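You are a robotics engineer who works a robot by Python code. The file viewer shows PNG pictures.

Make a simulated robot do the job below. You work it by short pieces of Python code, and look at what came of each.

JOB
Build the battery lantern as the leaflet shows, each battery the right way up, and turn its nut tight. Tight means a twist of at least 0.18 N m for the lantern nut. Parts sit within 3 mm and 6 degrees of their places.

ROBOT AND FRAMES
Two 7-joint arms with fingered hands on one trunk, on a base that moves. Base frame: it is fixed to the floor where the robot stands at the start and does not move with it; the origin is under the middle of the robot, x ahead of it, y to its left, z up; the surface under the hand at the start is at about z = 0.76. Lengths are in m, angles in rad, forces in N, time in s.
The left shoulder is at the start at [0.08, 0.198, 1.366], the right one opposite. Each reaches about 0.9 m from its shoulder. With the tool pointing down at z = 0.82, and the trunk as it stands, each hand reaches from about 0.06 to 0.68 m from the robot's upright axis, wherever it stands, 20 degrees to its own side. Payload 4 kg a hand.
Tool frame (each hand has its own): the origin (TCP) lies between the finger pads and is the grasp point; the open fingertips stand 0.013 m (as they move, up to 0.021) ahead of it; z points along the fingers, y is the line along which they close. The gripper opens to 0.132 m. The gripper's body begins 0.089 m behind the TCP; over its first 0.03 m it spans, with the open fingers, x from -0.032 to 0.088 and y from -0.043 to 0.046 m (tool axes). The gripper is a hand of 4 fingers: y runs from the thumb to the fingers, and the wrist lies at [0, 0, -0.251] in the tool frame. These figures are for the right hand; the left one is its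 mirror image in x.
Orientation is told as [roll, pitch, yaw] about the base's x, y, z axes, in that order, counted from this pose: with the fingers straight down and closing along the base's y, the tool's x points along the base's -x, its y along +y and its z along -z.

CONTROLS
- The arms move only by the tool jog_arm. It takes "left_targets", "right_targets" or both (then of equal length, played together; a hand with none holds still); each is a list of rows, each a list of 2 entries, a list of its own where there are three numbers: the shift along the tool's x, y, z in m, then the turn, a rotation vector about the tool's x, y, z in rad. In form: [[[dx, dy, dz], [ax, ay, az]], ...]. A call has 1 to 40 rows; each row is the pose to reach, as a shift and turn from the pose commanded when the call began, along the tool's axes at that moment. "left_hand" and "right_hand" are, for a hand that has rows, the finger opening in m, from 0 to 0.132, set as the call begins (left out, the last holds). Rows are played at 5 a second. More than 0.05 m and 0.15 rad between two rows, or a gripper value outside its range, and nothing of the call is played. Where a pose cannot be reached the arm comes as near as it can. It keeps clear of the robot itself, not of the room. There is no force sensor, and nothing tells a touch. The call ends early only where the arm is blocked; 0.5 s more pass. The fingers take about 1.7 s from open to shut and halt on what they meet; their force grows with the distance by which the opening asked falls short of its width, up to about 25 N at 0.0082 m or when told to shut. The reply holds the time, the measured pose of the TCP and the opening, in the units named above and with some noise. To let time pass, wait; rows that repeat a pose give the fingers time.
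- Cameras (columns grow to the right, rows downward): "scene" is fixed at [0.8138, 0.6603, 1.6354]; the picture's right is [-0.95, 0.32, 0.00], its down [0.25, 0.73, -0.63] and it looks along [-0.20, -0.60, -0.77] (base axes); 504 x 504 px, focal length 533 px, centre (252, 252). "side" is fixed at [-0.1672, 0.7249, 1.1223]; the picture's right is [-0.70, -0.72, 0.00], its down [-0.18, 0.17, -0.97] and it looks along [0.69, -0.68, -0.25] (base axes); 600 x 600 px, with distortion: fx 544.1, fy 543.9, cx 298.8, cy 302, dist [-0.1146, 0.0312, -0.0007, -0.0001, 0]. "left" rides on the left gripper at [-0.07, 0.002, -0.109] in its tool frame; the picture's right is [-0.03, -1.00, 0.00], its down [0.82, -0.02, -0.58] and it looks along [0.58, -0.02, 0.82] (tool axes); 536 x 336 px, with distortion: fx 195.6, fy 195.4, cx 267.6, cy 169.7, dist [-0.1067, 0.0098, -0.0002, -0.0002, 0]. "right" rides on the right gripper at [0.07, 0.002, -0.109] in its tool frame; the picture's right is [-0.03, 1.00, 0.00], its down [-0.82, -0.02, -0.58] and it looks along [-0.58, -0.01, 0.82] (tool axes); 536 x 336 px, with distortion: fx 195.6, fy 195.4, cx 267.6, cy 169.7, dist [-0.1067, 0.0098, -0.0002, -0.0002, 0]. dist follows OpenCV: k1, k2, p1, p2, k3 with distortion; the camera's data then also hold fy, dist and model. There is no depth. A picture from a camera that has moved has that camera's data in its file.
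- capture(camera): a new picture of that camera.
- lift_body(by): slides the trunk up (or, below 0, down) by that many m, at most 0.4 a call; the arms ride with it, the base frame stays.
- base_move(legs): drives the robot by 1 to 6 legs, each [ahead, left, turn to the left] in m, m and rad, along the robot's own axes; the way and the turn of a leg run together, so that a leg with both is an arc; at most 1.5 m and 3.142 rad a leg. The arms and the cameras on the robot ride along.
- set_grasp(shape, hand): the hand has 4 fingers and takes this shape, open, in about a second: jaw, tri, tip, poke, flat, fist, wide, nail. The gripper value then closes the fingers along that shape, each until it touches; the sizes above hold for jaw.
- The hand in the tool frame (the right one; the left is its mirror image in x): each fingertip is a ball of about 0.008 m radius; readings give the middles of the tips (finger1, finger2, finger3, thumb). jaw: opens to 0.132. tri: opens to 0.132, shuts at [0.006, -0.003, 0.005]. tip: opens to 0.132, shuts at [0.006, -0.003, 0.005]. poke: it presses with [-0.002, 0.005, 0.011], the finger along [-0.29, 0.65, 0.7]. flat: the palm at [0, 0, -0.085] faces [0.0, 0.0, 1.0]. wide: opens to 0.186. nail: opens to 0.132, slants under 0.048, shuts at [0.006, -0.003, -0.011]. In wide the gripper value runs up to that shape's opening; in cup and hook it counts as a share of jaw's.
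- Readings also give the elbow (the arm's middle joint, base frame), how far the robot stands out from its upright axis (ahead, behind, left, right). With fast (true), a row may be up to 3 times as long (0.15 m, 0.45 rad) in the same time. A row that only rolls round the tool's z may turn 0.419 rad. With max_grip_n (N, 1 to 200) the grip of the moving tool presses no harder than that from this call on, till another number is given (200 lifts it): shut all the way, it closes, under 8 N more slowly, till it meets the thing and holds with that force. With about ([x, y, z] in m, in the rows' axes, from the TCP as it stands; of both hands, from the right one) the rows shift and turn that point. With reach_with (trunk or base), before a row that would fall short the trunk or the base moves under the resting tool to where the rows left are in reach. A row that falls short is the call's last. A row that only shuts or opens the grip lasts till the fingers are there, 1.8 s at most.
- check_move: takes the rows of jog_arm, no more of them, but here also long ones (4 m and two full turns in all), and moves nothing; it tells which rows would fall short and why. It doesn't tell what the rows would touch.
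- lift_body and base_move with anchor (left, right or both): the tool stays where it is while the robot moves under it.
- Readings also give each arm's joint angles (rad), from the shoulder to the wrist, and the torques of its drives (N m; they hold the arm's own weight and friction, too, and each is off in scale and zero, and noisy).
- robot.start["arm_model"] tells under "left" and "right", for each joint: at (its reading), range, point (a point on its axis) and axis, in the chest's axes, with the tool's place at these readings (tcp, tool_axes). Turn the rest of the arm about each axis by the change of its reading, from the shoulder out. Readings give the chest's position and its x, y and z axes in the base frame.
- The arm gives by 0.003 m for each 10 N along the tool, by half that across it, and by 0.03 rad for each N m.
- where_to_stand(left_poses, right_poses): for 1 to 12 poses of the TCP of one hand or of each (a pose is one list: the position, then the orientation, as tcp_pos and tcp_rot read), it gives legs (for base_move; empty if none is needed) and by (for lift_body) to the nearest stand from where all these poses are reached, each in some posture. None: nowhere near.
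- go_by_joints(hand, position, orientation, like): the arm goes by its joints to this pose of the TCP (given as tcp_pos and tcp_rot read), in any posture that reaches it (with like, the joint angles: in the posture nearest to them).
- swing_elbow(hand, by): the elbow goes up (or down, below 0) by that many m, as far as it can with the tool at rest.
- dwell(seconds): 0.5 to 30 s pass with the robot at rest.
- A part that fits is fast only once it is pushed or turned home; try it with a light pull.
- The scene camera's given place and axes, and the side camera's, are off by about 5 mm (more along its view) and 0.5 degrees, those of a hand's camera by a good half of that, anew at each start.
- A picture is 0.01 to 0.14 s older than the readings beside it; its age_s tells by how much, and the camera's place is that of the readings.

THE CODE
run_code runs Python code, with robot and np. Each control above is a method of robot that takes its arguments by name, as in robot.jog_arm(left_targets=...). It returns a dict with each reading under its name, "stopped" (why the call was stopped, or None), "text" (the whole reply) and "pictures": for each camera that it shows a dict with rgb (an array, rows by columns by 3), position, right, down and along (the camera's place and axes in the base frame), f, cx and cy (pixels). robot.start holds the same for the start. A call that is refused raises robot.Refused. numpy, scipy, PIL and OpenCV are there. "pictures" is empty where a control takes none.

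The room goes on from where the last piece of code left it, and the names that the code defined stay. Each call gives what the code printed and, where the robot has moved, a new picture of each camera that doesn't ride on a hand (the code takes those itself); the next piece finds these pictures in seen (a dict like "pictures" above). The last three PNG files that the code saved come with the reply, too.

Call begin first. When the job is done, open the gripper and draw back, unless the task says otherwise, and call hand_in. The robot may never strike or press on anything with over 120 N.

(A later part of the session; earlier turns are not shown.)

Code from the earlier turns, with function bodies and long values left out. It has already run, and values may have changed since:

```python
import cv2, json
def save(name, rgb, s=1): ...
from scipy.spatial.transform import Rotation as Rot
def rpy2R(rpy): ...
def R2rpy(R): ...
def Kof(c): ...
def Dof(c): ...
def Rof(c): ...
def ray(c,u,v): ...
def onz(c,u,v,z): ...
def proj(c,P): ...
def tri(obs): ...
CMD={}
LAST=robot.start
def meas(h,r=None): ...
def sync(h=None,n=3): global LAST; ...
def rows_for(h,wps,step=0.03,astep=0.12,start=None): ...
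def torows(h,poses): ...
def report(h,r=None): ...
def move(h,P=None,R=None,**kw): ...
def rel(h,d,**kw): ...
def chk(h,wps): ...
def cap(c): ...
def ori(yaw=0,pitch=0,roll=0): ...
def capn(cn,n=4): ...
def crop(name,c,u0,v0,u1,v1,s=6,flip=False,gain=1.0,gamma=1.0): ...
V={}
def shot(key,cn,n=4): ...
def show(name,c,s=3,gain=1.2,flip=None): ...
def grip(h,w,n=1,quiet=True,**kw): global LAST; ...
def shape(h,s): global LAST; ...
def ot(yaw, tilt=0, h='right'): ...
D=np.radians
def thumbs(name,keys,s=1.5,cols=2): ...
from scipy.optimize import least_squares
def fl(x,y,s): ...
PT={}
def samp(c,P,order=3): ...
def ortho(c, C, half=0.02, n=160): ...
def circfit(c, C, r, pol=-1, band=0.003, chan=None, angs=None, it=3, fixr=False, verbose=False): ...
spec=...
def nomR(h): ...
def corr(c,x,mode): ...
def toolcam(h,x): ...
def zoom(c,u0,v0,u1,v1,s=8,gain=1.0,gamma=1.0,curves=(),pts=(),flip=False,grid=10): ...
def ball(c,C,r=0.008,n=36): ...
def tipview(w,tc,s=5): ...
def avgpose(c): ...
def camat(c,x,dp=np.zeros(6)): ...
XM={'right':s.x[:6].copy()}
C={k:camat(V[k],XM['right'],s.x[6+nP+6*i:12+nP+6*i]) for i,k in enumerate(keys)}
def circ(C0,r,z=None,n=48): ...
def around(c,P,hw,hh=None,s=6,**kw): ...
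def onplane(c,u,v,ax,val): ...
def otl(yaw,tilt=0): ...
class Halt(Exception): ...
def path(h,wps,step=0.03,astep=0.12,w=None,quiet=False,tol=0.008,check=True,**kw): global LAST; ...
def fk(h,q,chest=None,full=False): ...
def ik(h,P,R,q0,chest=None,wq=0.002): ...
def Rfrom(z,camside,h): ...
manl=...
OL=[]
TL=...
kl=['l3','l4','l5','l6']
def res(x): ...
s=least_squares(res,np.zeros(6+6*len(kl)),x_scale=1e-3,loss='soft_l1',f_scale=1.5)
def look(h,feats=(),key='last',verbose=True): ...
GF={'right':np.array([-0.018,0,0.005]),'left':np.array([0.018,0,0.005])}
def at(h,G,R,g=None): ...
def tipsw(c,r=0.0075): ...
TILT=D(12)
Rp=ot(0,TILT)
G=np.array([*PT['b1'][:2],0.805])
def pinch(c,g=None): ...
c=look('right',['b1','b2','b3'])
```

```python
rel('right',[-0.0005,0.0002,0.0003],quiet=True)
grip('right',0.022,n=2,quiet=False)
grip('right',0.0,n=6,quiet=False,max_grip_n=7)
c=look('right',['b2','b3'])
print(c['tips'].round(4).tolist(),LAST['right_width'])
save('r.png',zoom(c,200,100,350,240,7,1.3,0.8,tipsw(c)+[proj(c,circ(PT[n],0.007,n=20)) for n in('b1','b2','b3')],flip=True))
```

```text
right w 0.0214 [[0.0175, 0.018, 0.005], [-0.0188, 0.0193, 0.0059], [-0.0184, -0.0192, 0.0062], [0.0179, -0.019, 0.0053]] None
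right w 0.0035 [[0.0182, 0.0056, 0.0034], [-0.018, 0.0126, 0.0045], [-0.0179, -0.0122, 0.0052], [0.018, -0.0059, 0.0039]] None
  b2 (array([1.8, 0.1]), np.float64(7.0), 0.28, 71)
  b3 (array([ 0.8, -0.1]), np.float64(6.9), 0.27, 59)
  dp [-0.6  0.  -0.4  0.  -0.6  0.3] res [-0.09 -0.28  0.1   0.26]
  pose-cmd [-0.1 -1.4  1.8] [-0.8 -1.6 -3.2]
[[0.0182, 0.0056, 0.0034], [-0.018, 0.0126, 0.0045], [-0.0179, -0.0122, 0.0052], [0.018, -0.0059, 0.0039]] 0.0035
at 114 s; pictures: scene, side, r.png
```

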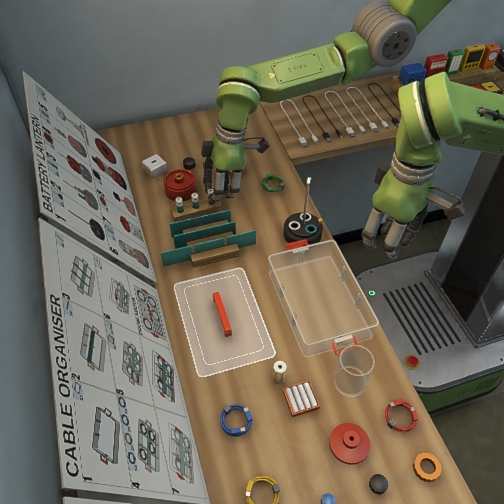

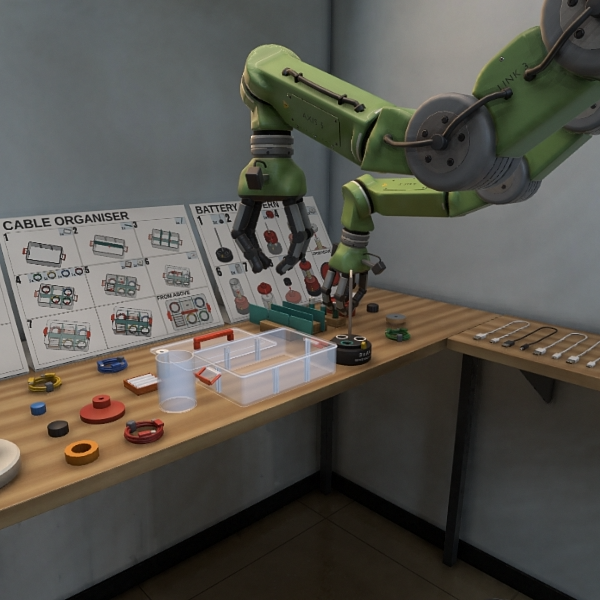

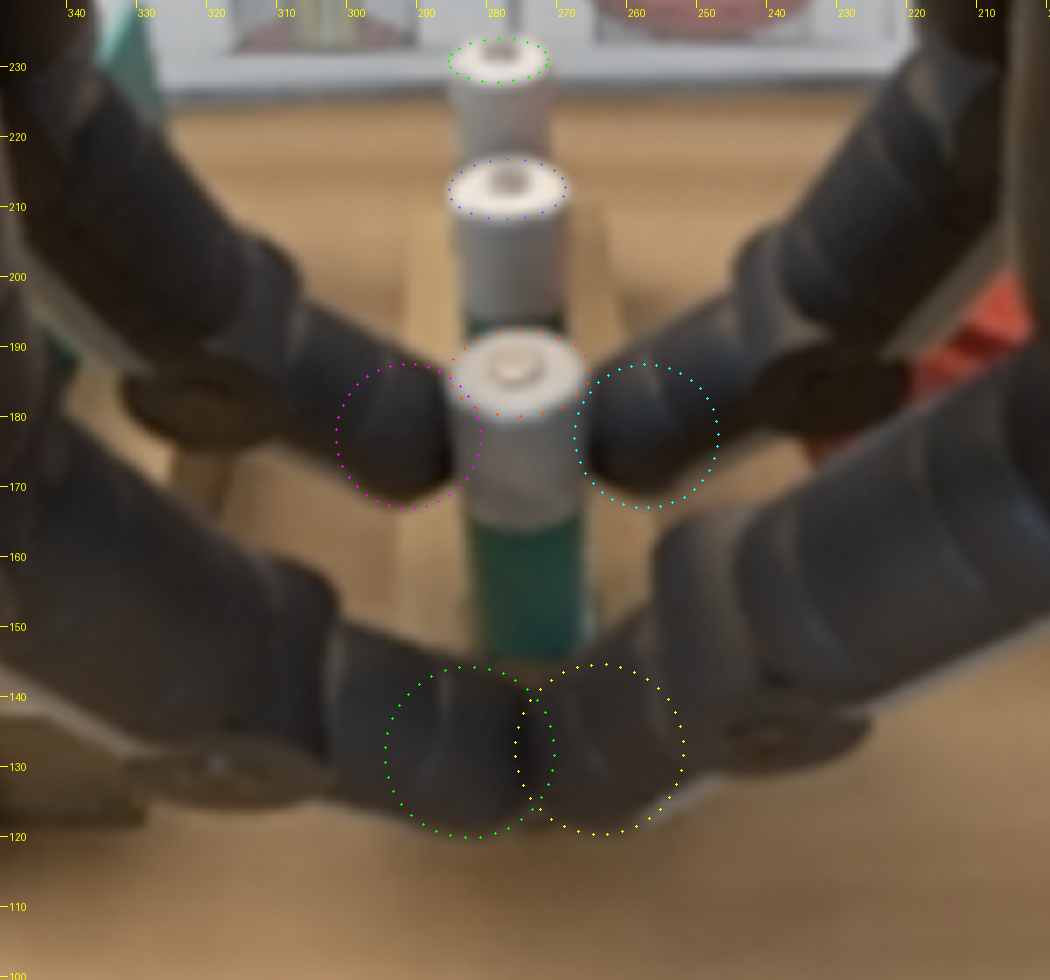

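```python
grip('right',0.0,n=3,quiet=False,max_grip_n=12)
rel('right',[0,0,0.008],step=0.004)
rel('right',[0,0,0.022],step=0.006)
c=look('right',['b2','b3'])
print(c['tips'].round(4).tolist(),LAST['right_width'])
save('r.png',zoom(c,200,80,350,220,7,1.3,0.8,tipsw(c)+[proj(c,circ(PT[n],0.007,n=20)) for n in('b2','b3')],flip=True))
```

```text
right w 0.0032 [[0.0182, 0.0056, 0.0034], [-0.018, 0.0126, 0.0045], [-0.0187, -0.0114, 0.0051], [0.0182, -0.0049, 0.004]] None
[right] t=115.9 pos [ 0.6089 -0.1667  0.8141] rot [-0.001 -0.212 -0.003] err(mm) [-0.8 -0.6  2.5] rerr [-0.001 -0.003 -0.003] w 0.0032 stopped None
[right] t=117.3 pos [ 0.6087 -0.1672  0.8359] rot [-0.001 -0.21  -0.003] err(mm) [-1.  -1.1  2.3] rerr [-0.001 -0.001 -0.003] w 0.0032 stopped None
  b2 (array([1.9, 1. ]), np.float64(9.7), 0.25, 70)
  b3 (array([ 0.4, -0.2]), np.float64(7.3), 0.24, 71)
  dp [-0.1  0.2 -0.2  0.   0.1  0.1] res [ 0.02 -0.02]
  pose-cmd [-0.4 -0.6  1.5] [-0.6 -1.2 -2.4]
[[0.0182, 0.0056, 0.0034], [-0.018, 0.0126, 0.0045], [-0.0187, -0.0114, 0.0051], [0.0182, -0.0049, 0.004]] 0.0032
at 118 s; pictures: scene, side, r.png
```

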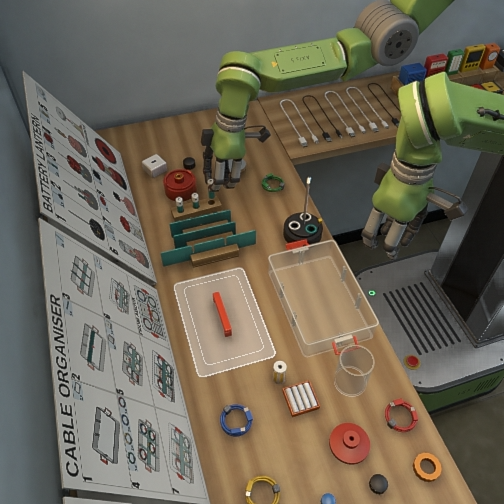

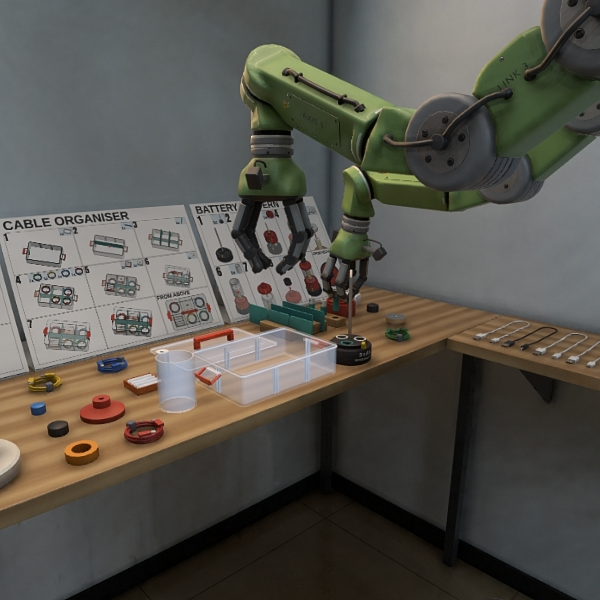

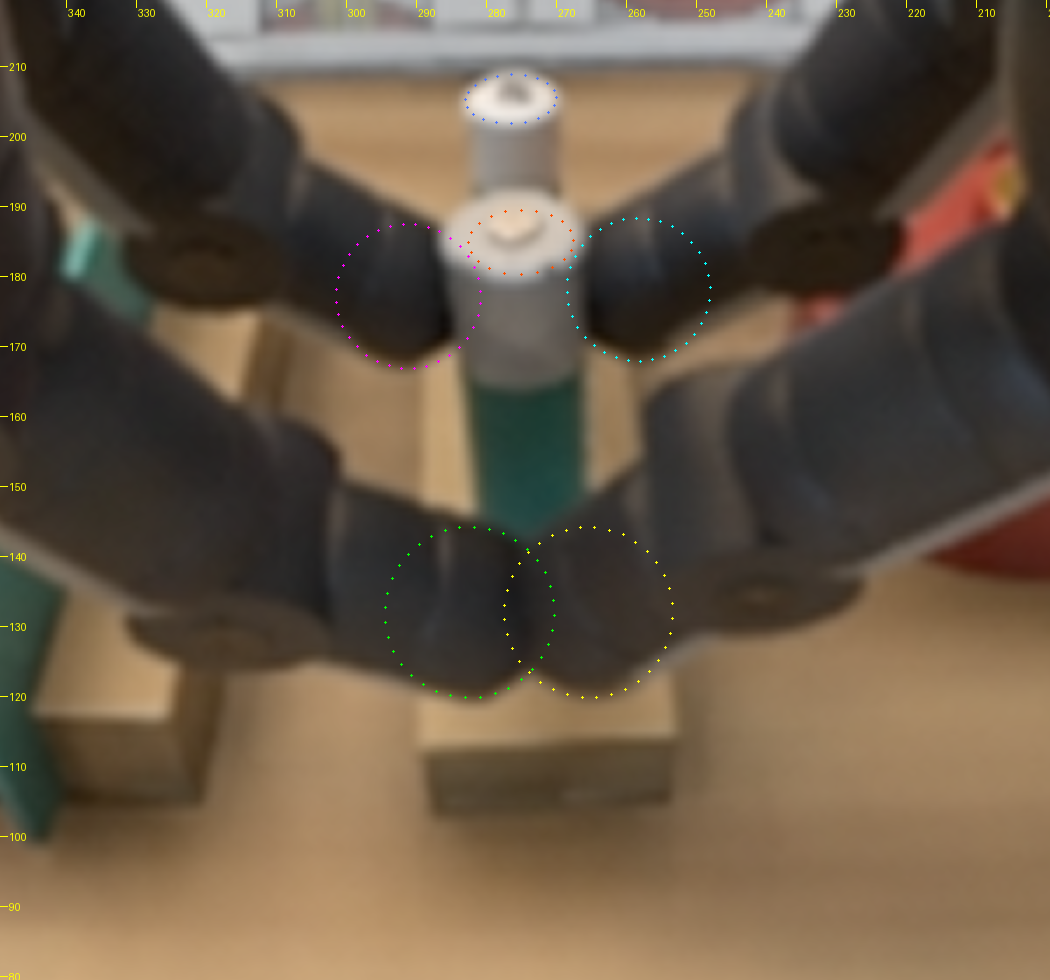

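```python
path('right',[(CMD['right'][0]+[0,0,0.03],None),([0.50,-0.17,0.87],ot(D(30),TILT))],step=0.02,astep=0.08)
move('left',[0.45,0.30,1.10],otl(0,0.3),w=0.132)
print(LAST['left_joint angles'])
P,R=CMD['left'];q0=np.array(LAST['left_joint angles']);q0[4]=np.pi-q0[4];q0[5]*=-1;q0[6]-=2
q,e=ik('left',P,R,q0);print(q,e)
def gbj(h,P,R,like):
    global LAST
    r=robot.go_by_joints(hand=h,position=list(map(float,P)),orientation=list(map(float,R2rpy(R))),like=list(map(float,like)));LAST=r;CMD[h]=(np.array(P,float),R);report(h);print(r[h+'_joint angles']);return r
try: gbj('left',P,R,q)
except robot.Refused as ex: print('refused',ex)
```

```text
[right] t=120.3 pos [ 0.4995 -0.1702  0.8713] rot [-0.002 -0.213  0.518] err(mm) [-0.5 -0.2  1.3] rerr [ 0.    -0.004 -0.006] w 0.0032 stopped None
[left] t=122.8 pos [0.4492 0.3021 1.1005] rot [ 0.005  0.296 -3.134] err(mm) [-0.8  2.1  0.5] rerr [-0.005  0.004  0.006] w 0.1318 stopped None
[0.342, -0.511, 1.347, 1.496, 2.002, 2.817, 0.047]
[ 0.3329 -0.6908  1.603   1.3053  1.0925 -2.5065 -0.8641] 3.664972235520623e-05
[left] t=129.7 pos [0.4513 0.3004 1.0998] rot [0.002 0.302 3.139] err(mm) [ 1.3  0.4 -0.2] rerr [-0.002 -0.002 -0.003] w 0.1318 stopped None
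[0.339, -0.646, 1.571, 1.346, 1.19, -2.62, -0.771]
at 130 s; pictures: scene, side
```

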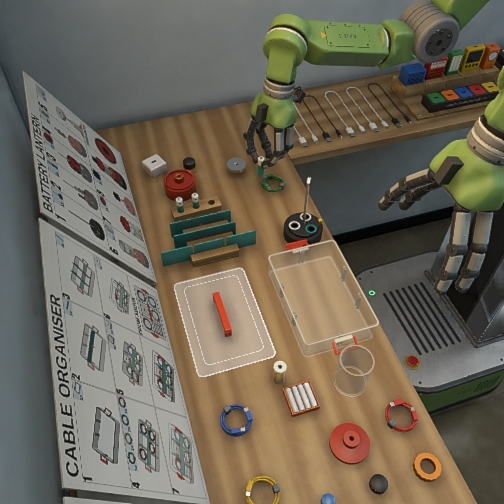

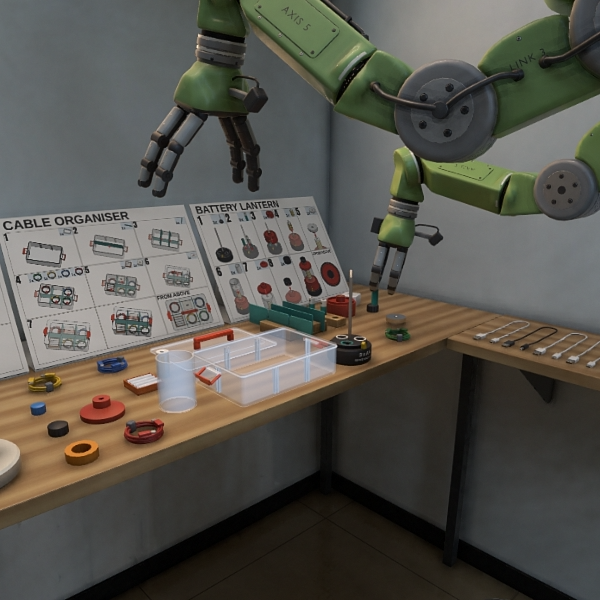

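```python
Ri=ot(D(56.6),TILT)
u=np.array([np.cos(D(56.6)),np.sin(D(56.6)),0])
G=np.array([*PT['w2'][:2],0.856])
path('right',[(at('right',G-0.04*u+[0,0,0.01],Ri),Ri),(at('right',G,Ri),Ri)],step=0.015,astep=0.08)
print(LAST['right_joint angles'])
path('left',[([0.36,0.12,0.95],otl(D(-33),0.5)),([0.355,0.025,0.85],otl(D(-33),0.5))])
print(LAST['left_joint angles'],LAST['left_elbow'])
cr=look('right',['w1','tl']);cl=look('left',['w1','w2','tl'])
print(pinch(cr))
def batt(c,top,ax=np.array([0,0,-1.]),L=0.05,r=0.007):
    ax=ax/np.linalg.norm(ax);a=np.cross(ax,[0.31,0.9,0.2]);a/=np.linalg.norm(a);b=np.cross(ax,a);t=np.linspace(0,2*np.pi,20,endpoint=False)
    ring=r*(np.outer(np.cos(t),a)+np.outer(np.sin(t),b))
    return np.vstack([proj(c,top+ring+ax*s) for s in(0,0.016,L)])
top=pinch(cr)+[0,0,0.0085]
save('r.png',np.hstack([around(c,top-[0,0,0.04],45,55,8,gain=1.3,gamma=0.75,curves=[batt(c,top)]+[proj(c,circ(PT[n],0.012,n=24)) for n in('w1','w2','tl')]) for c in(cr,cl)]))
```

```text
[right] t=132.2 pos [ 0.4422 -0.059   0.859 ] rot [ 0.    -0.208  0.985] err(mm) [ 0.5 -2.   1.9] rerr [-0.001  0.001 -0.003] w 0.0032 stopped None
[-0.279, -0.37, 0.778, 1.36, 2.634, 1.962, 0.237]
[left] t=133.1 pos [0.4423 0.2842 1.0855] rot [0.002 0.314 3.09 ] err(mm) [ 87.3 259.2 235.5] rerr [0.056 0.18  0.522] w 0.1318 stopped stopped in row 3 (left hand): the arm was blocked (arm near the robot's body); the commanded pose is now the measured one
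Traceback (most recent call last):
  File "code27", line 7, in <module>
    path('left',[([0.36,0.12,0.95],otl(D(-33),0.5)),([0.355,0.025,0.85],otl(D(-33),0.5))])
    ~~~~^^^^^^^^^^^^^^^^^^^^^^^^^^^^^^^^^^^^^^^^^^^^^^^^^^^^^^^^^^^^^^^^^^^^^^^^^^^^^^^^^^
  File "code20", line 18, in path
    report(h);CMD[h]=(P,R);raise Halt(str(r['stopped'])+' (CMD resynced)')
                           ^^^^^^^^^^^^^^^^^^^^^^^^^^^^^^^^^^^^^^^^^^^^^^^
Halt: stopped in row 3 (left hand): the arm was blocked (arm near the robot's body); the commanded pose is now the measured one (CMD resynced)
at 133 s; pictures: scene, side
```

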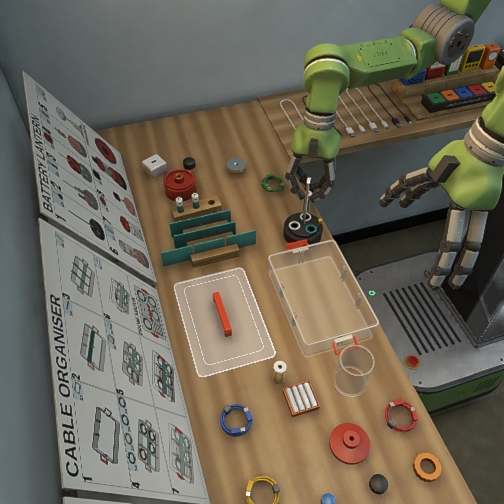

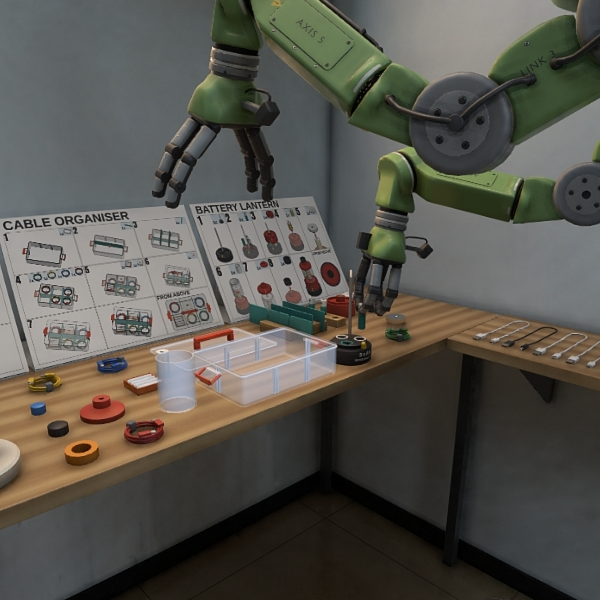

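```python
print(LAST['left_joint angles'],LAST['left_elbow'])
path('left',[([0.50,0.26,1.0],otl(D(-30),0.3)),([0.45,0.14,0.92],otl(D(-70),0.45)),([0.415,0.065,0.86],otl(D(-70),0.45))])
print(LAST['left_joint angles'],LAST['left_elbow'])
cr=look('right',['w1','tl']);cl=look('left',['w1','w2','tl'])
print(pinch(cr))
def batt(c,top,ax=np.array([0,0,-1.]),L=0.05,r=0.007):
    ax=ax/np.linalg.norm(ax);a=np.cross(ax,[0.31,0.9,0.2]);a/=np.linalg.norm(a);b=np.cross(ax,a);t=np.linspace(0,2*np.pi,20,endpoint=False)
    ring=r*(np.outer(np.cos(t),a)+np.outer(np.sin(t),b))
    return np.vstack([proj(c,top+ring+ax*s) for s in(0,0.016,L)])
top=pinch(cr)+[0,0,0.0085]
save('r.png',np.hstack([around(c,top-[0,0,0.04],45,55,8,gain=1.3,gamma=0.75,curves=[batt(c,top)]+[proj(c,circ(PT[n],0.012,n=24)) for n in('w1','w2','tl')]) for c in(cr,cl)]))
```

```text
[0.314, -0.698, 1.506, 1.454, 1.168, -2.576, -0.827] [0.117, 0.2056, 1.1621]
[left] t=136.4 pos [0.4139 0.0641 0.8615] rot [-0.002  0.449  1.921] err(mm) [-1.1 -0.9  1.5] rerr [ 0.002 -0.001  0.002] w 0.1318 stopped None
[-0.103, -0.492, 0.695, 1.539, 0.99, -1.857, -2.072] [0.069, 0.1988, 1.0716]
  w1 (array([2.4, 1.5]), np.float64(11.7), 0.41, 51)
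  tl (array([2.1, 2.1]), np.float64(11.9), 0.2, 57)
  dp [-1.3 -0.8 -1.3 -0.7  0.6  0.3] res [ 0.04 -0.13]
  pose-cmd [-0.4 -1.8  1.3] [ 0.4 -0.6 -2.3]
  w1 (array([-0.9,  0.3]), np.float64(12.7), 0.42, 69)
  w2 (array([-0.6, -0.1]), np.float64(13.1), 0.51, 70)
  tl (array([-0.3, -1. ]), np.float64(12.4), 0.22, 63)
  dp [ 0.4  0.4 -0.3  0.4 -0.1  0.4] res [ 0.05 -0.03]
  pose-cmd [-0.7 -0.3  1.3] [-0.6 -1.9  2.2]
[ 0.4516 -0.0432  0.8573]
at 137 s; pictures: scene, side, r.png
```

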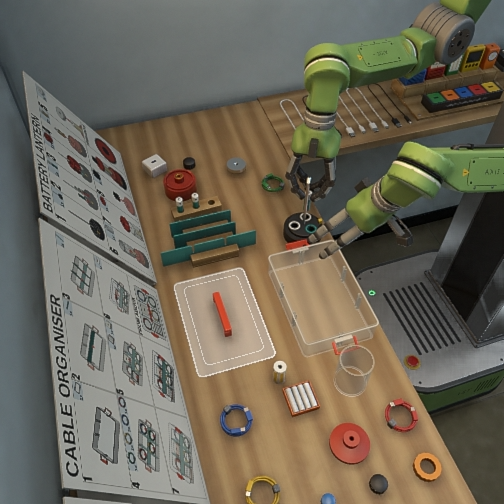

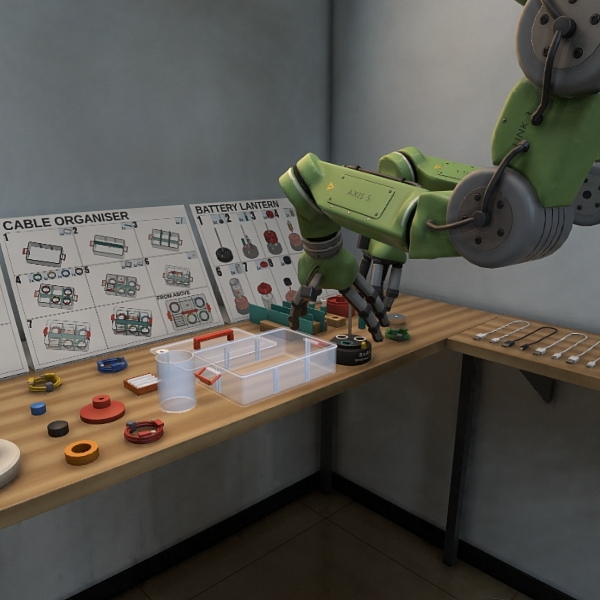

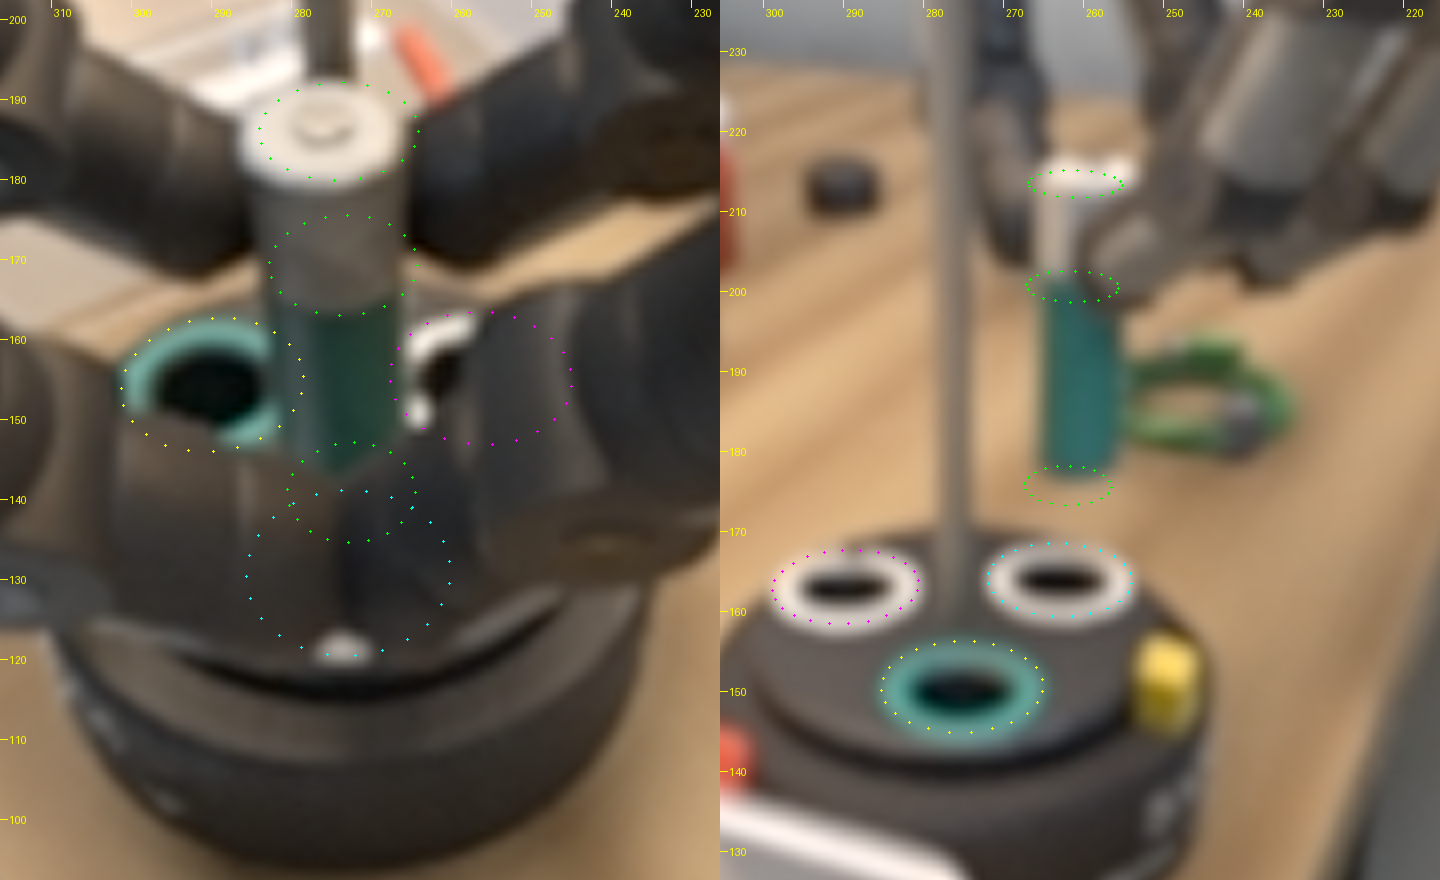

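```python
def sil(c,P,r,dz=0.002,band=0.003,ax=np.array([0,0,1.]),chan=None,pol=None):
    P=np.array(P,float);d=P-c['position'];n=np.cross(ax,d);n/=np.linalg.norm(n)
    t=np.arange(-r-band-0.001,r+band+0.001,0.0001);zs=np.linspace(-dz,dz,7)
    S=samp(c,P+t[None,:,None]*n+zs[:,None,None]*ax).mean(0);Gd=np.gradient(S,axis=0)
    out=[]
    for sg in(-1,1):
        g=np.linalg.norm(Gd,axis=1) if chan is None else -sg*(Gd@np.array(chan,float))
        m=np.abs(t-sg*r)<band;gm=np.where(m,g,-1e9);j=gm.argmax();k=(np.abs(t-t[j])<0.0012)&(g>0.6*g[j]);out.append((t[k]*g[k]).sum()/g[k].sum())
    return (out[0]+out[1])/2,(out[1]-out[0])/2,n
def axisfit(cs,P,r,zs,**kw):
    A=[];b=[]
    for c,zz in zip(cs,zs):
        for z in zz:
            o,rr,n=sil(c,[P[0],P[1],z],r,**kw);print('  ',c['name'],round(z,4),'off',round(o*1e3,2),'r',round(rr*1e3,2),n[:2].round(2))
            A.append([n[0],n[1],n[0]*(z-P[2]),n[1]*(z-P[2])]);b.append(o)
    A=np.array(A);b=np.array(b);A=np.vstack([A/0.0002,[[0,0,1/0.03,0],[0,0,0,1/0.03]]]);b=np.concatenate([b/0.0002,[0,0]])
    x=np.linalg.lstsq(A,b,rcond=None)[0];print('  offset mm',(x[:2]*1e3).round(2),'slope',x[2:].round(3));return x
TEAL=[-1,0.6,0.4]
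x=axisfit([cr,cl],[*PT['w2'][:2],0.818],0.007,[[0.843,0.838,0.833,0.828],[0.84,0.834,0.828,0.822]],chan=TEAL)
f=circfit(cr,top,0.007,-1,0.003,[0,0,1]);print(f,top)
```

```text
right 0.843 off 0.45 r 7.0 [-0.85  0.53]
   right 0.838 off 2.04 r 8.26 [-0.85  0.53]
   right 0.833 off 0.86 r 7.05 [-0.85  0.53]
   right 0.828 off 1.73 r 8.12 [-0.85  0.53]
   left 0.84 off -2.13 r 6.17 [0.94 0.34]
   left 0.834 off -2.34 r 6.37 [0.94 0.34]
   left 0.828 off -2.33 r 6.37 [0.94 0.34]
   left 0.822 off -1.98 r 6.03 [0.94 0.34]
  offset mm [-2.29 -0.14] slope [ 0.015 -0.04 ]
(array([ 0.4497, -0.043 ,  0.8658]), np.float64(0.006985032600995305), 0.14379292682736683, 72) [ 0.4516 -0.0432  0.8658]
at 137 s; pictures: none, as the robot has not moved
```

```python
rel('right',[0.0019,0.0014,-0.013],step=0.005)
cr=look('right',['w1','tl']);cl=look('left',['w1','tl'])
top=pinch(cr)+[0,0,0.009];print(top)
x=axisfit([cr,cl],[*PT['w2'][:2],0.804],0.007,[[0.83,0.825,0.82],[0.827,0.82,0.813,0.809]],chan=TEAL,band=0.002)
f=circfit(cr,top,0.007,-1,0.003,[0,0,1]);print(f,(f[0]-PT['w2'])*1e3)
top[:2]=PT['w2'][:2]
def both(top,cs,name='r.png',extra=None,L=0.049):
    save(name,np.hstack([around(c,top-[0,0,0.03],45,55,8,gain=1.3,gamma=0.75,curves=[batt(c,top,L=L)]+[proj(c,circ(PT[n],0.012,n=24)) for n in('w1','w2','tl')]) for c in cs]))
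both(top,(cr,cl))
```

```text
[right] t=138.4 pos [ 0.4431 -0.0571  0.8477] rot [ 0.    -0.21   0.985] err(mm) [-0.5 -1.5  3.6] rerr [ 0.    -0.    -0.003] w 0.0032 stopped None
  w1 (array([-0.2,  0.6]), np.float64(11.9), 0.29, 53)
  tl (array([-0.2,  0.9]), np.float64(11.9), 0.2, 64)
  dp [ 0.3 -0.4 -0.3 -0.4 -0.2 -0. ] res [ 0.03  0.07 -0.07 -0.1 ]
  pose-cmd [ 0.1 -2.   2. ] [ 0.  -1.2 -1.4]
  w1 (array([-0.6,  0. ]), np.float64(13.0), 0.56, 70)
  tl (array([-0.5, -0.4]), np.float64(12.7), 0.37, 69)
  pose-cmd [-1.1 -0.7  1.6] [-0.  -1.5  1.8]
[ 0.454  -0.0421  0.854 ]
   right 0.83 off -0.02 r 7.85 [-0.85  0.52]
   right 0.825 off 0.69 r 8.64 [-0.85  0.52]
   right 0.82 off -1.62 r 6.73 [-0.85  0.52]
   left 0.827 off -0.76 r 5.85 [0.94 0.34]
   left 0.82 off -0.75 r 5.95 [0.94 0.34]
   left 0.813 off -0.55 r 5.95 [0.94 0.34]
   left 0.809 off -0.6 r 5.7 [0.94 0.34]
  offset mm [ 0.55 -2.64] slope [-0.046  0.065]
(array([ 0.4522, -0.0421,  0.854 ]), np.float64(0.0070386364522096), 0.1628781064619252, 70) [ 0.2297 -0.7079 54.8729]
at 139 s; pictures: scene, side, r.png
```

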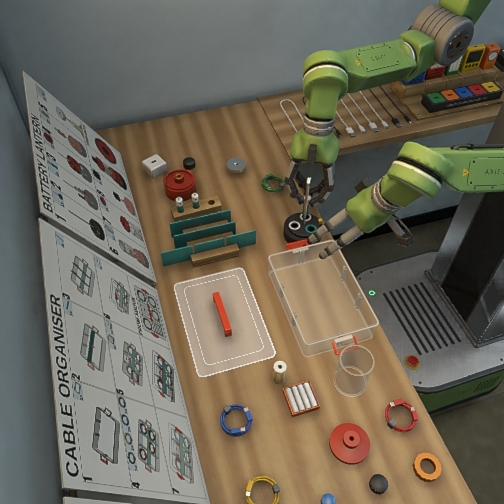

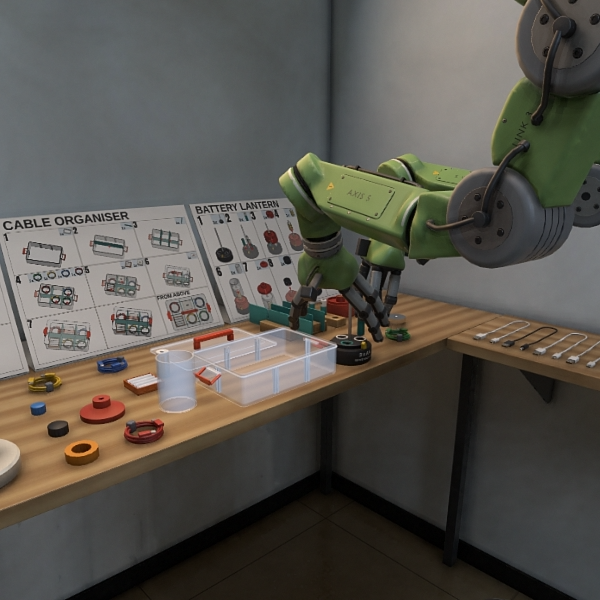

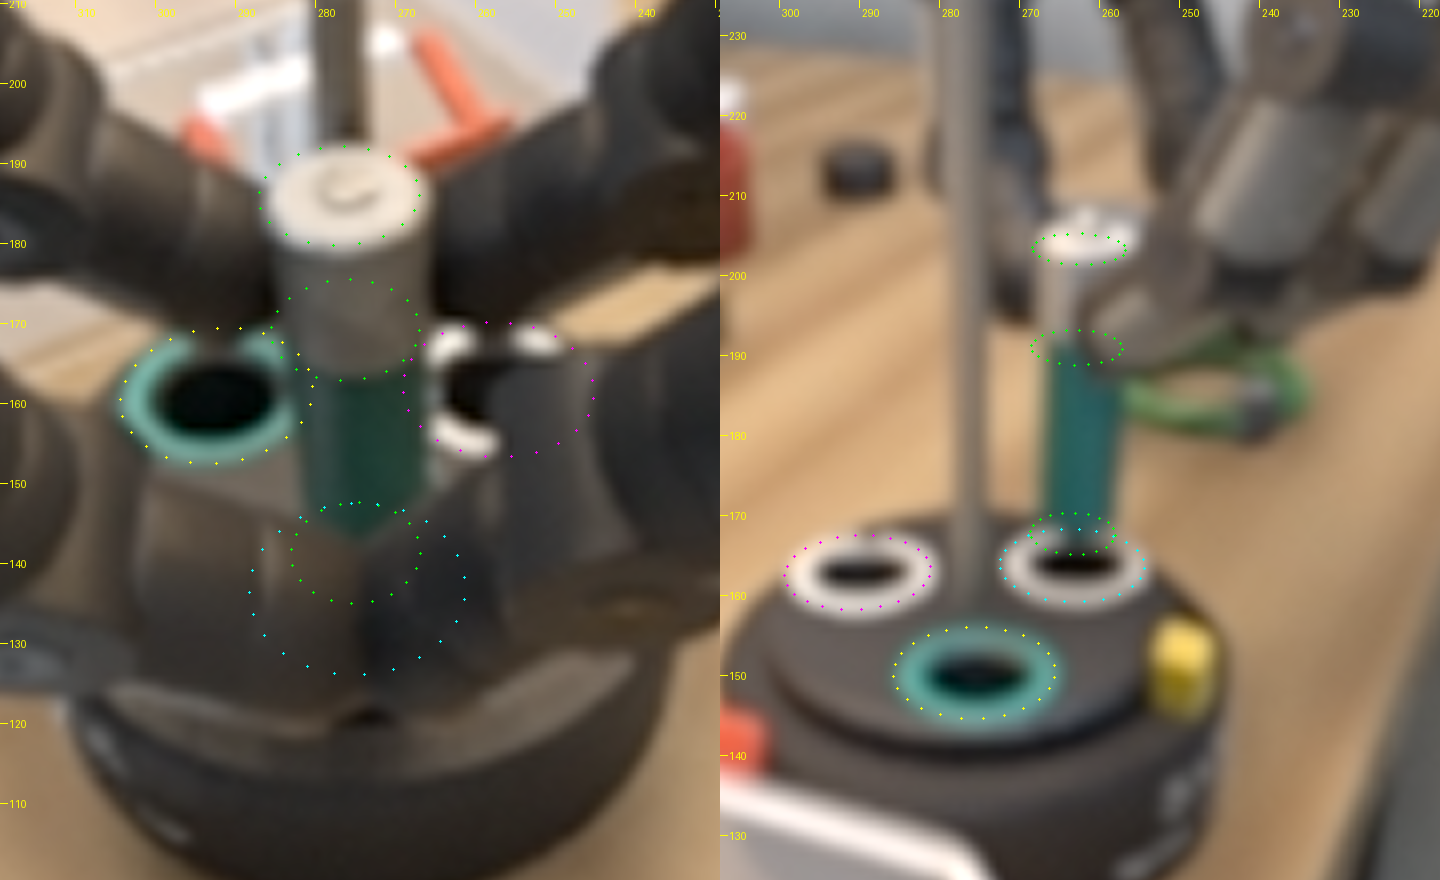

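```python
def patchshift(ref,img,box):
    u0,v0,u1,v1=box;a=np.asarray(ref,np.float32).mean(2);b=np.asarray(img,np.float32).mean(2)
    s=4;m=10
    T=cv2.resize(a[v0:v1,u0:u1],None,fx=s,fy=s,interpolation=cv2.INTER_CUBIC);I=cv2.resize(b[v0-m:v1+m,u0-m:u1+m],None,fx=s,fy=s,interpolation=cv2.INTER_CUBIC)
    M=cv2.matchTemplate(I,T,cv2.TM_CCOEFF_NORMED);j=np.unravel_index(M.argmax(),M.shape);return np.array([j[1]/s-m,j[0]/s-m]),float(M.max())
def descend(h,steps,box,lim=1.0,d=np.array([0,0,-1.]),lag=0.0035):
    ref=capn(h,3)['rgb'];e0=meas(h)[0]-CMD[h][0];tq0=np.array(LAST[h+'_joint torques'])
    for st in steps:
        rel(h,d*st,step=0.002,quiet=True,check=False)
        sh,q=patchshift(ref,capn(h,2)['rgb'],box);e=meas(h)[0]-CMD[h][0]-e0
        print('z',round(CMD[h][0][2],4),'lag',np.round(e*1e3,1),'shift',sh,round(q,2),'dtq',np.round(np.array(LAST[h+'_joint torques'])-tq0,1)[:6])
        if np.abs(sh).max()>lim or -e@d>lag: print('  stop');return False
    return True
rel('right',[0,0.0004,0],quiet=True)
BOX=(268,177,286,190)
descend('right',[0.004,0.003,0.003,0.004,0.004],BOX)
cr=look('right',['tl']);cl=look('left',['w1','tl'])
top=pinch(cr)+[0,0,0.009];print(top);top[:2]=PT['w2'][:2];both(top,(cr,cl))
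```

```text
z 0.8401 lag [ 0.  -0.9 -0.8] shift [0. 0.] 0.99 dtq [ 0.7  0.1 -0.2 -0.2  0.  -0. ]
z 0.8371 lag [-0.5 -0.9  0.1] shift [0. 0.] 0.99 dtq [-0.1  0.  -0.1 -0.2  0.  -0. ]
z 0.8341 lag [ 1.3 -0.1  0.9] shift [-0.25  0.25] 0.99 dtq [ 0.9 -0.8 -0.6 -0.5 -0.3 -0.1]
z 0.8301 lag [ 0.2 -0.2 -0.2] shift [ 0.   -0.25] 0.99 dtq [ 0.8 -0.6  0.2  0.3 -0.2 -0.2]
z 0.8261 lag [0.1 0.3 1. ] shift [ 0.   -0.25] 0.99 dtq [-0.1 -0.3 -0.4  0.  -0.1 -0.1]
  tl (array([ 0.9, -0.7]), np.float64(12.2), 0.42, 58)
  pose-cmd [ 0.2 -1.3  2.2] [ 0.3  0.2 -1.1]
  w1 (array([-0.4, -0.1]), np.float64(13.1), 0.52, 66)
  tl (array([-0.5, -0.7]), np.float64(12.6), 0.32, 67)
  dp [ 0.5  0.4 -0.2  0.3 -0.2  0.4] res [ 0.06 -0.02]
  pose-cmd [-0.6 -0.3  1.4] [-0.7 -2.   2.2]
[ 0.4541 -0.041   0.8362]
at 144 s; pictures: scene, side, r.png
```

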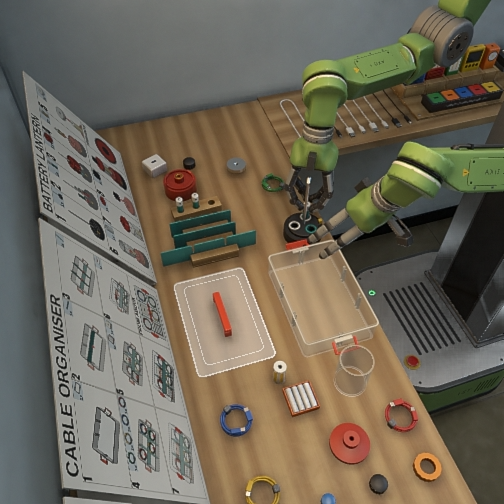

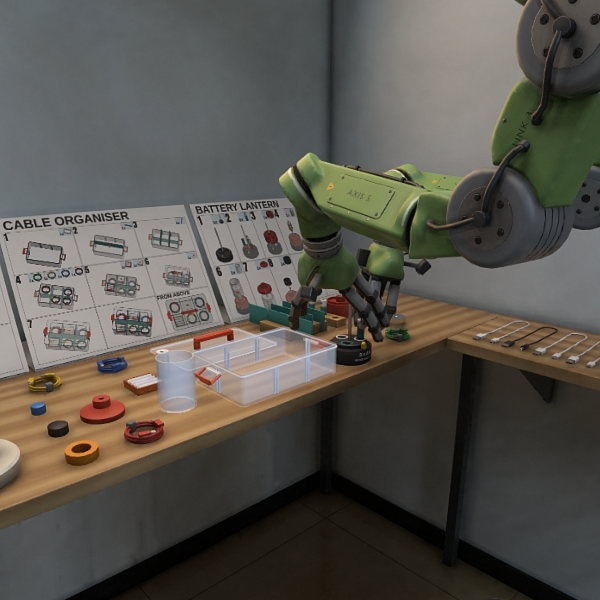

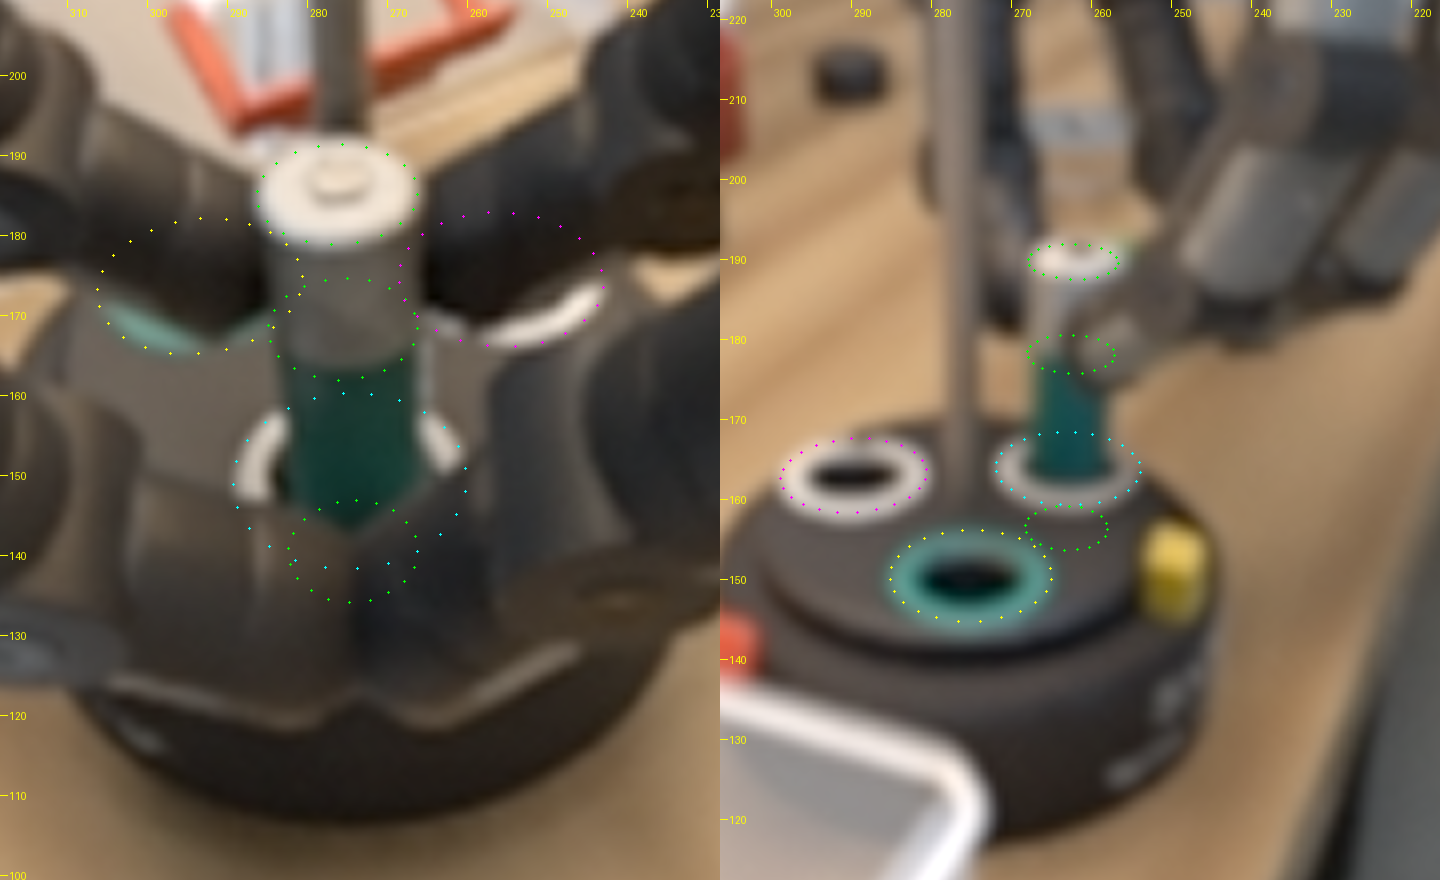

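```python
descend('right',[0.005,0.004,0.003,0.002,0.002,0.002],BOX,lag=0.0028)
cr=look('right',[]);cl=look('left',['w1','tl'])
top=pinch(cr)+[0,0,0.009];print(top);top[:2]=PT['w2'][:2];both(top,(cr,cl))
```

```text
z 0.8211 lag [-1.1  0.7 -1.4] shift [-0.25  0.  ] 0.99 dtq [ 0.2  0.1  0.2 -0.   0.   0. ]
z 0.8171 lag [-1.  -0.1 -1.6] shift [-0.25  0.  ] 0.99 dtq [ 0.6  0.3  0.3  0.1 -0.   0. ]
z 0.8141 lag [-0.5  0.2 -0.7] shift [-0.25  0.  ] 1.0 dtq [ 0.1  0.5  0.  -0.2 -0.1 -0.1]
z 0.8121 lag [-0.3  1.8 -0.6] shift [0. 0.] 0.99 dtq [ 0.   0.6  0.1 -0.2  0.   0. ]
z 0.8101 lag [-0.7  0.4 -0.2] shift [0. 0.] 0.99 dtq [ 0.1 -0.2  0.2  0.3  0.1  0.1]
z 0.8081 lag [-0.3  0.5 -2. ] shift [0.   0.25] 0.99 dtq [ 0.   0.7  0.2 -0.1  0.   0. ]
  pose-cmd [-0.4 -1.4  1. ] [-0.1  0.8 -1.6]
  w1 (array([-0.7,  0.1]), np.float64(12.9), 0.48, 70)
  tl (array([-0.3, -0.6]), np.float64(12.4), 0.25, 66)
  dp [ 0.3  0.3 -0.2  0.2 -0.1  0.3] res [ 0.04 -0.02]
  pose-cmd [-0.8 -0.4  1.4] [ 0.2 -1.6  2.1]
[ 0.4535 -0.041   0.817 ]
at 149 s; pictures: scene, side, r.png
```

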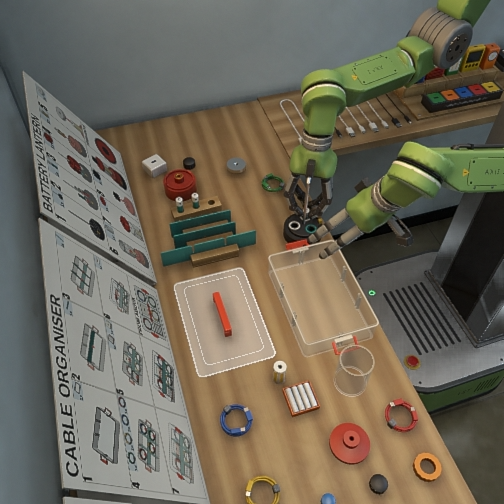

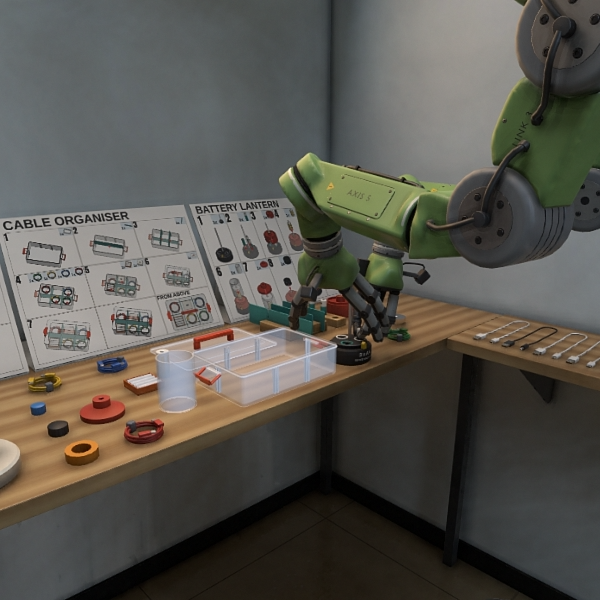

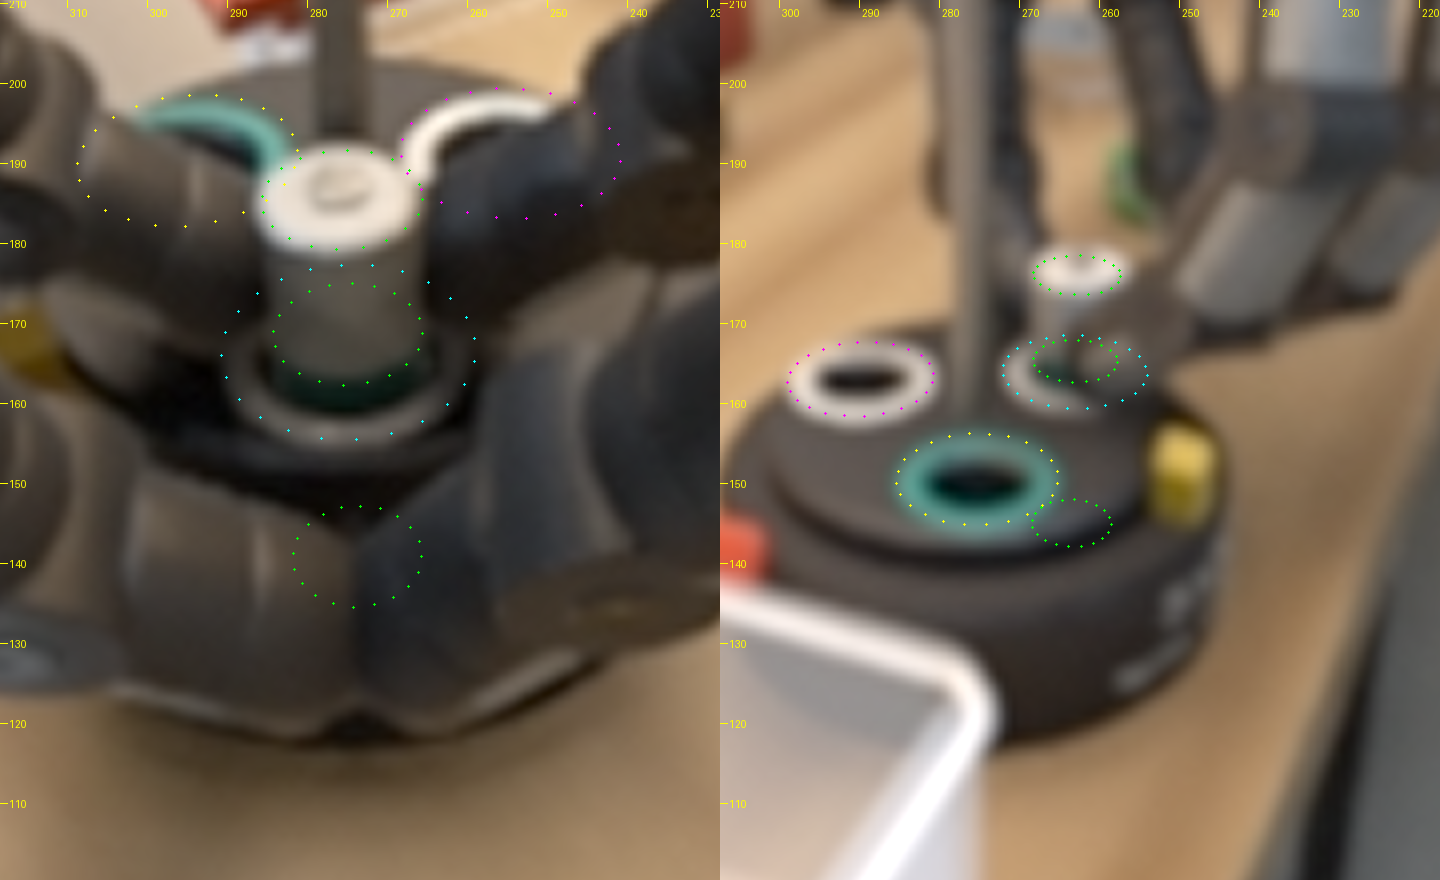

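```python
grip('right',0.02,n=3,quiet=False)
rel('right',[0,0,0.025],step=0.006)
cr=look('right',['tl','w1']);cl=look('left',['w1','tl'])
def topz(cs,P,r=0.007,z0=0.815,chan=[0,0,1]):
    obs=[]
    for c in cs:
        f=circfit(c,[P[0],P[1],z0],r,-1,0.003,chan)
        if f: obs.append((c,*proj(c,f[0])));print('  ',c['name'],f[0],round(f[1]*1e3,1),round(f[2],2))
    return tri(obs)
T,e=topz((cr,cl),PT['w2']);print(T,e)
both(T,(cr,cl))
```

```text
right w 0.0197 [[0.0173, 0.0179, 0.0051], [-0.0185, 0.0181, 0.0057], [-0.0174, -0.0176, 0.0051], [0.0177, -0.0183, 0.0053]] None
[right] t=151.8 pos [ 0.4429 -0.0573  0.8345] rot [-0.003 -0.212  0.988] err(mm) [-0.7 -2.1  1.4] rerr [ 0.001 -0.004 -0.   ] w 0.0197 stopped None
  tl (array([-0.4,  0.4]), np.float64(12.1), 0.19, 69)
  w1 (array([-0.1, -0.2]), np.float64(11.9), 0.1, 63)
  dp [ 0.4  0.2 -0.3 -0.2 -0.3  0.1] res [-0.25 -0.1   0.22  0.1 ]
  pose-cmd [ 0.4 -1.   0.4] [ 0.3 -0.9 -0.9]
  w1 (array([-0.7,  0.1]), np.float64(13.0), 0.41, 70)
  tl (array([-0.4, -0.7]), np.float64(12.5), 0.33, 65)
  dp [ 0.4  0.3 -0.2  0.3 -0.2  0.4] res [ 0.05 -0.02]
  pose-cmd [-0.7 -0.4  1.4] [ 0.3 -1.6  2.2]
   right [ 0.4537 -0.0393  0.815 ] 7.1 0.12
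   left [ 0.4542 -0.0434  0.815 ] 6.7 0.28
[ 0.453  -0.0406  0.8165] [0.00012366635717528813, 0.00012366635717497772]
at 153 s; pictures: scene, side, r.png
```

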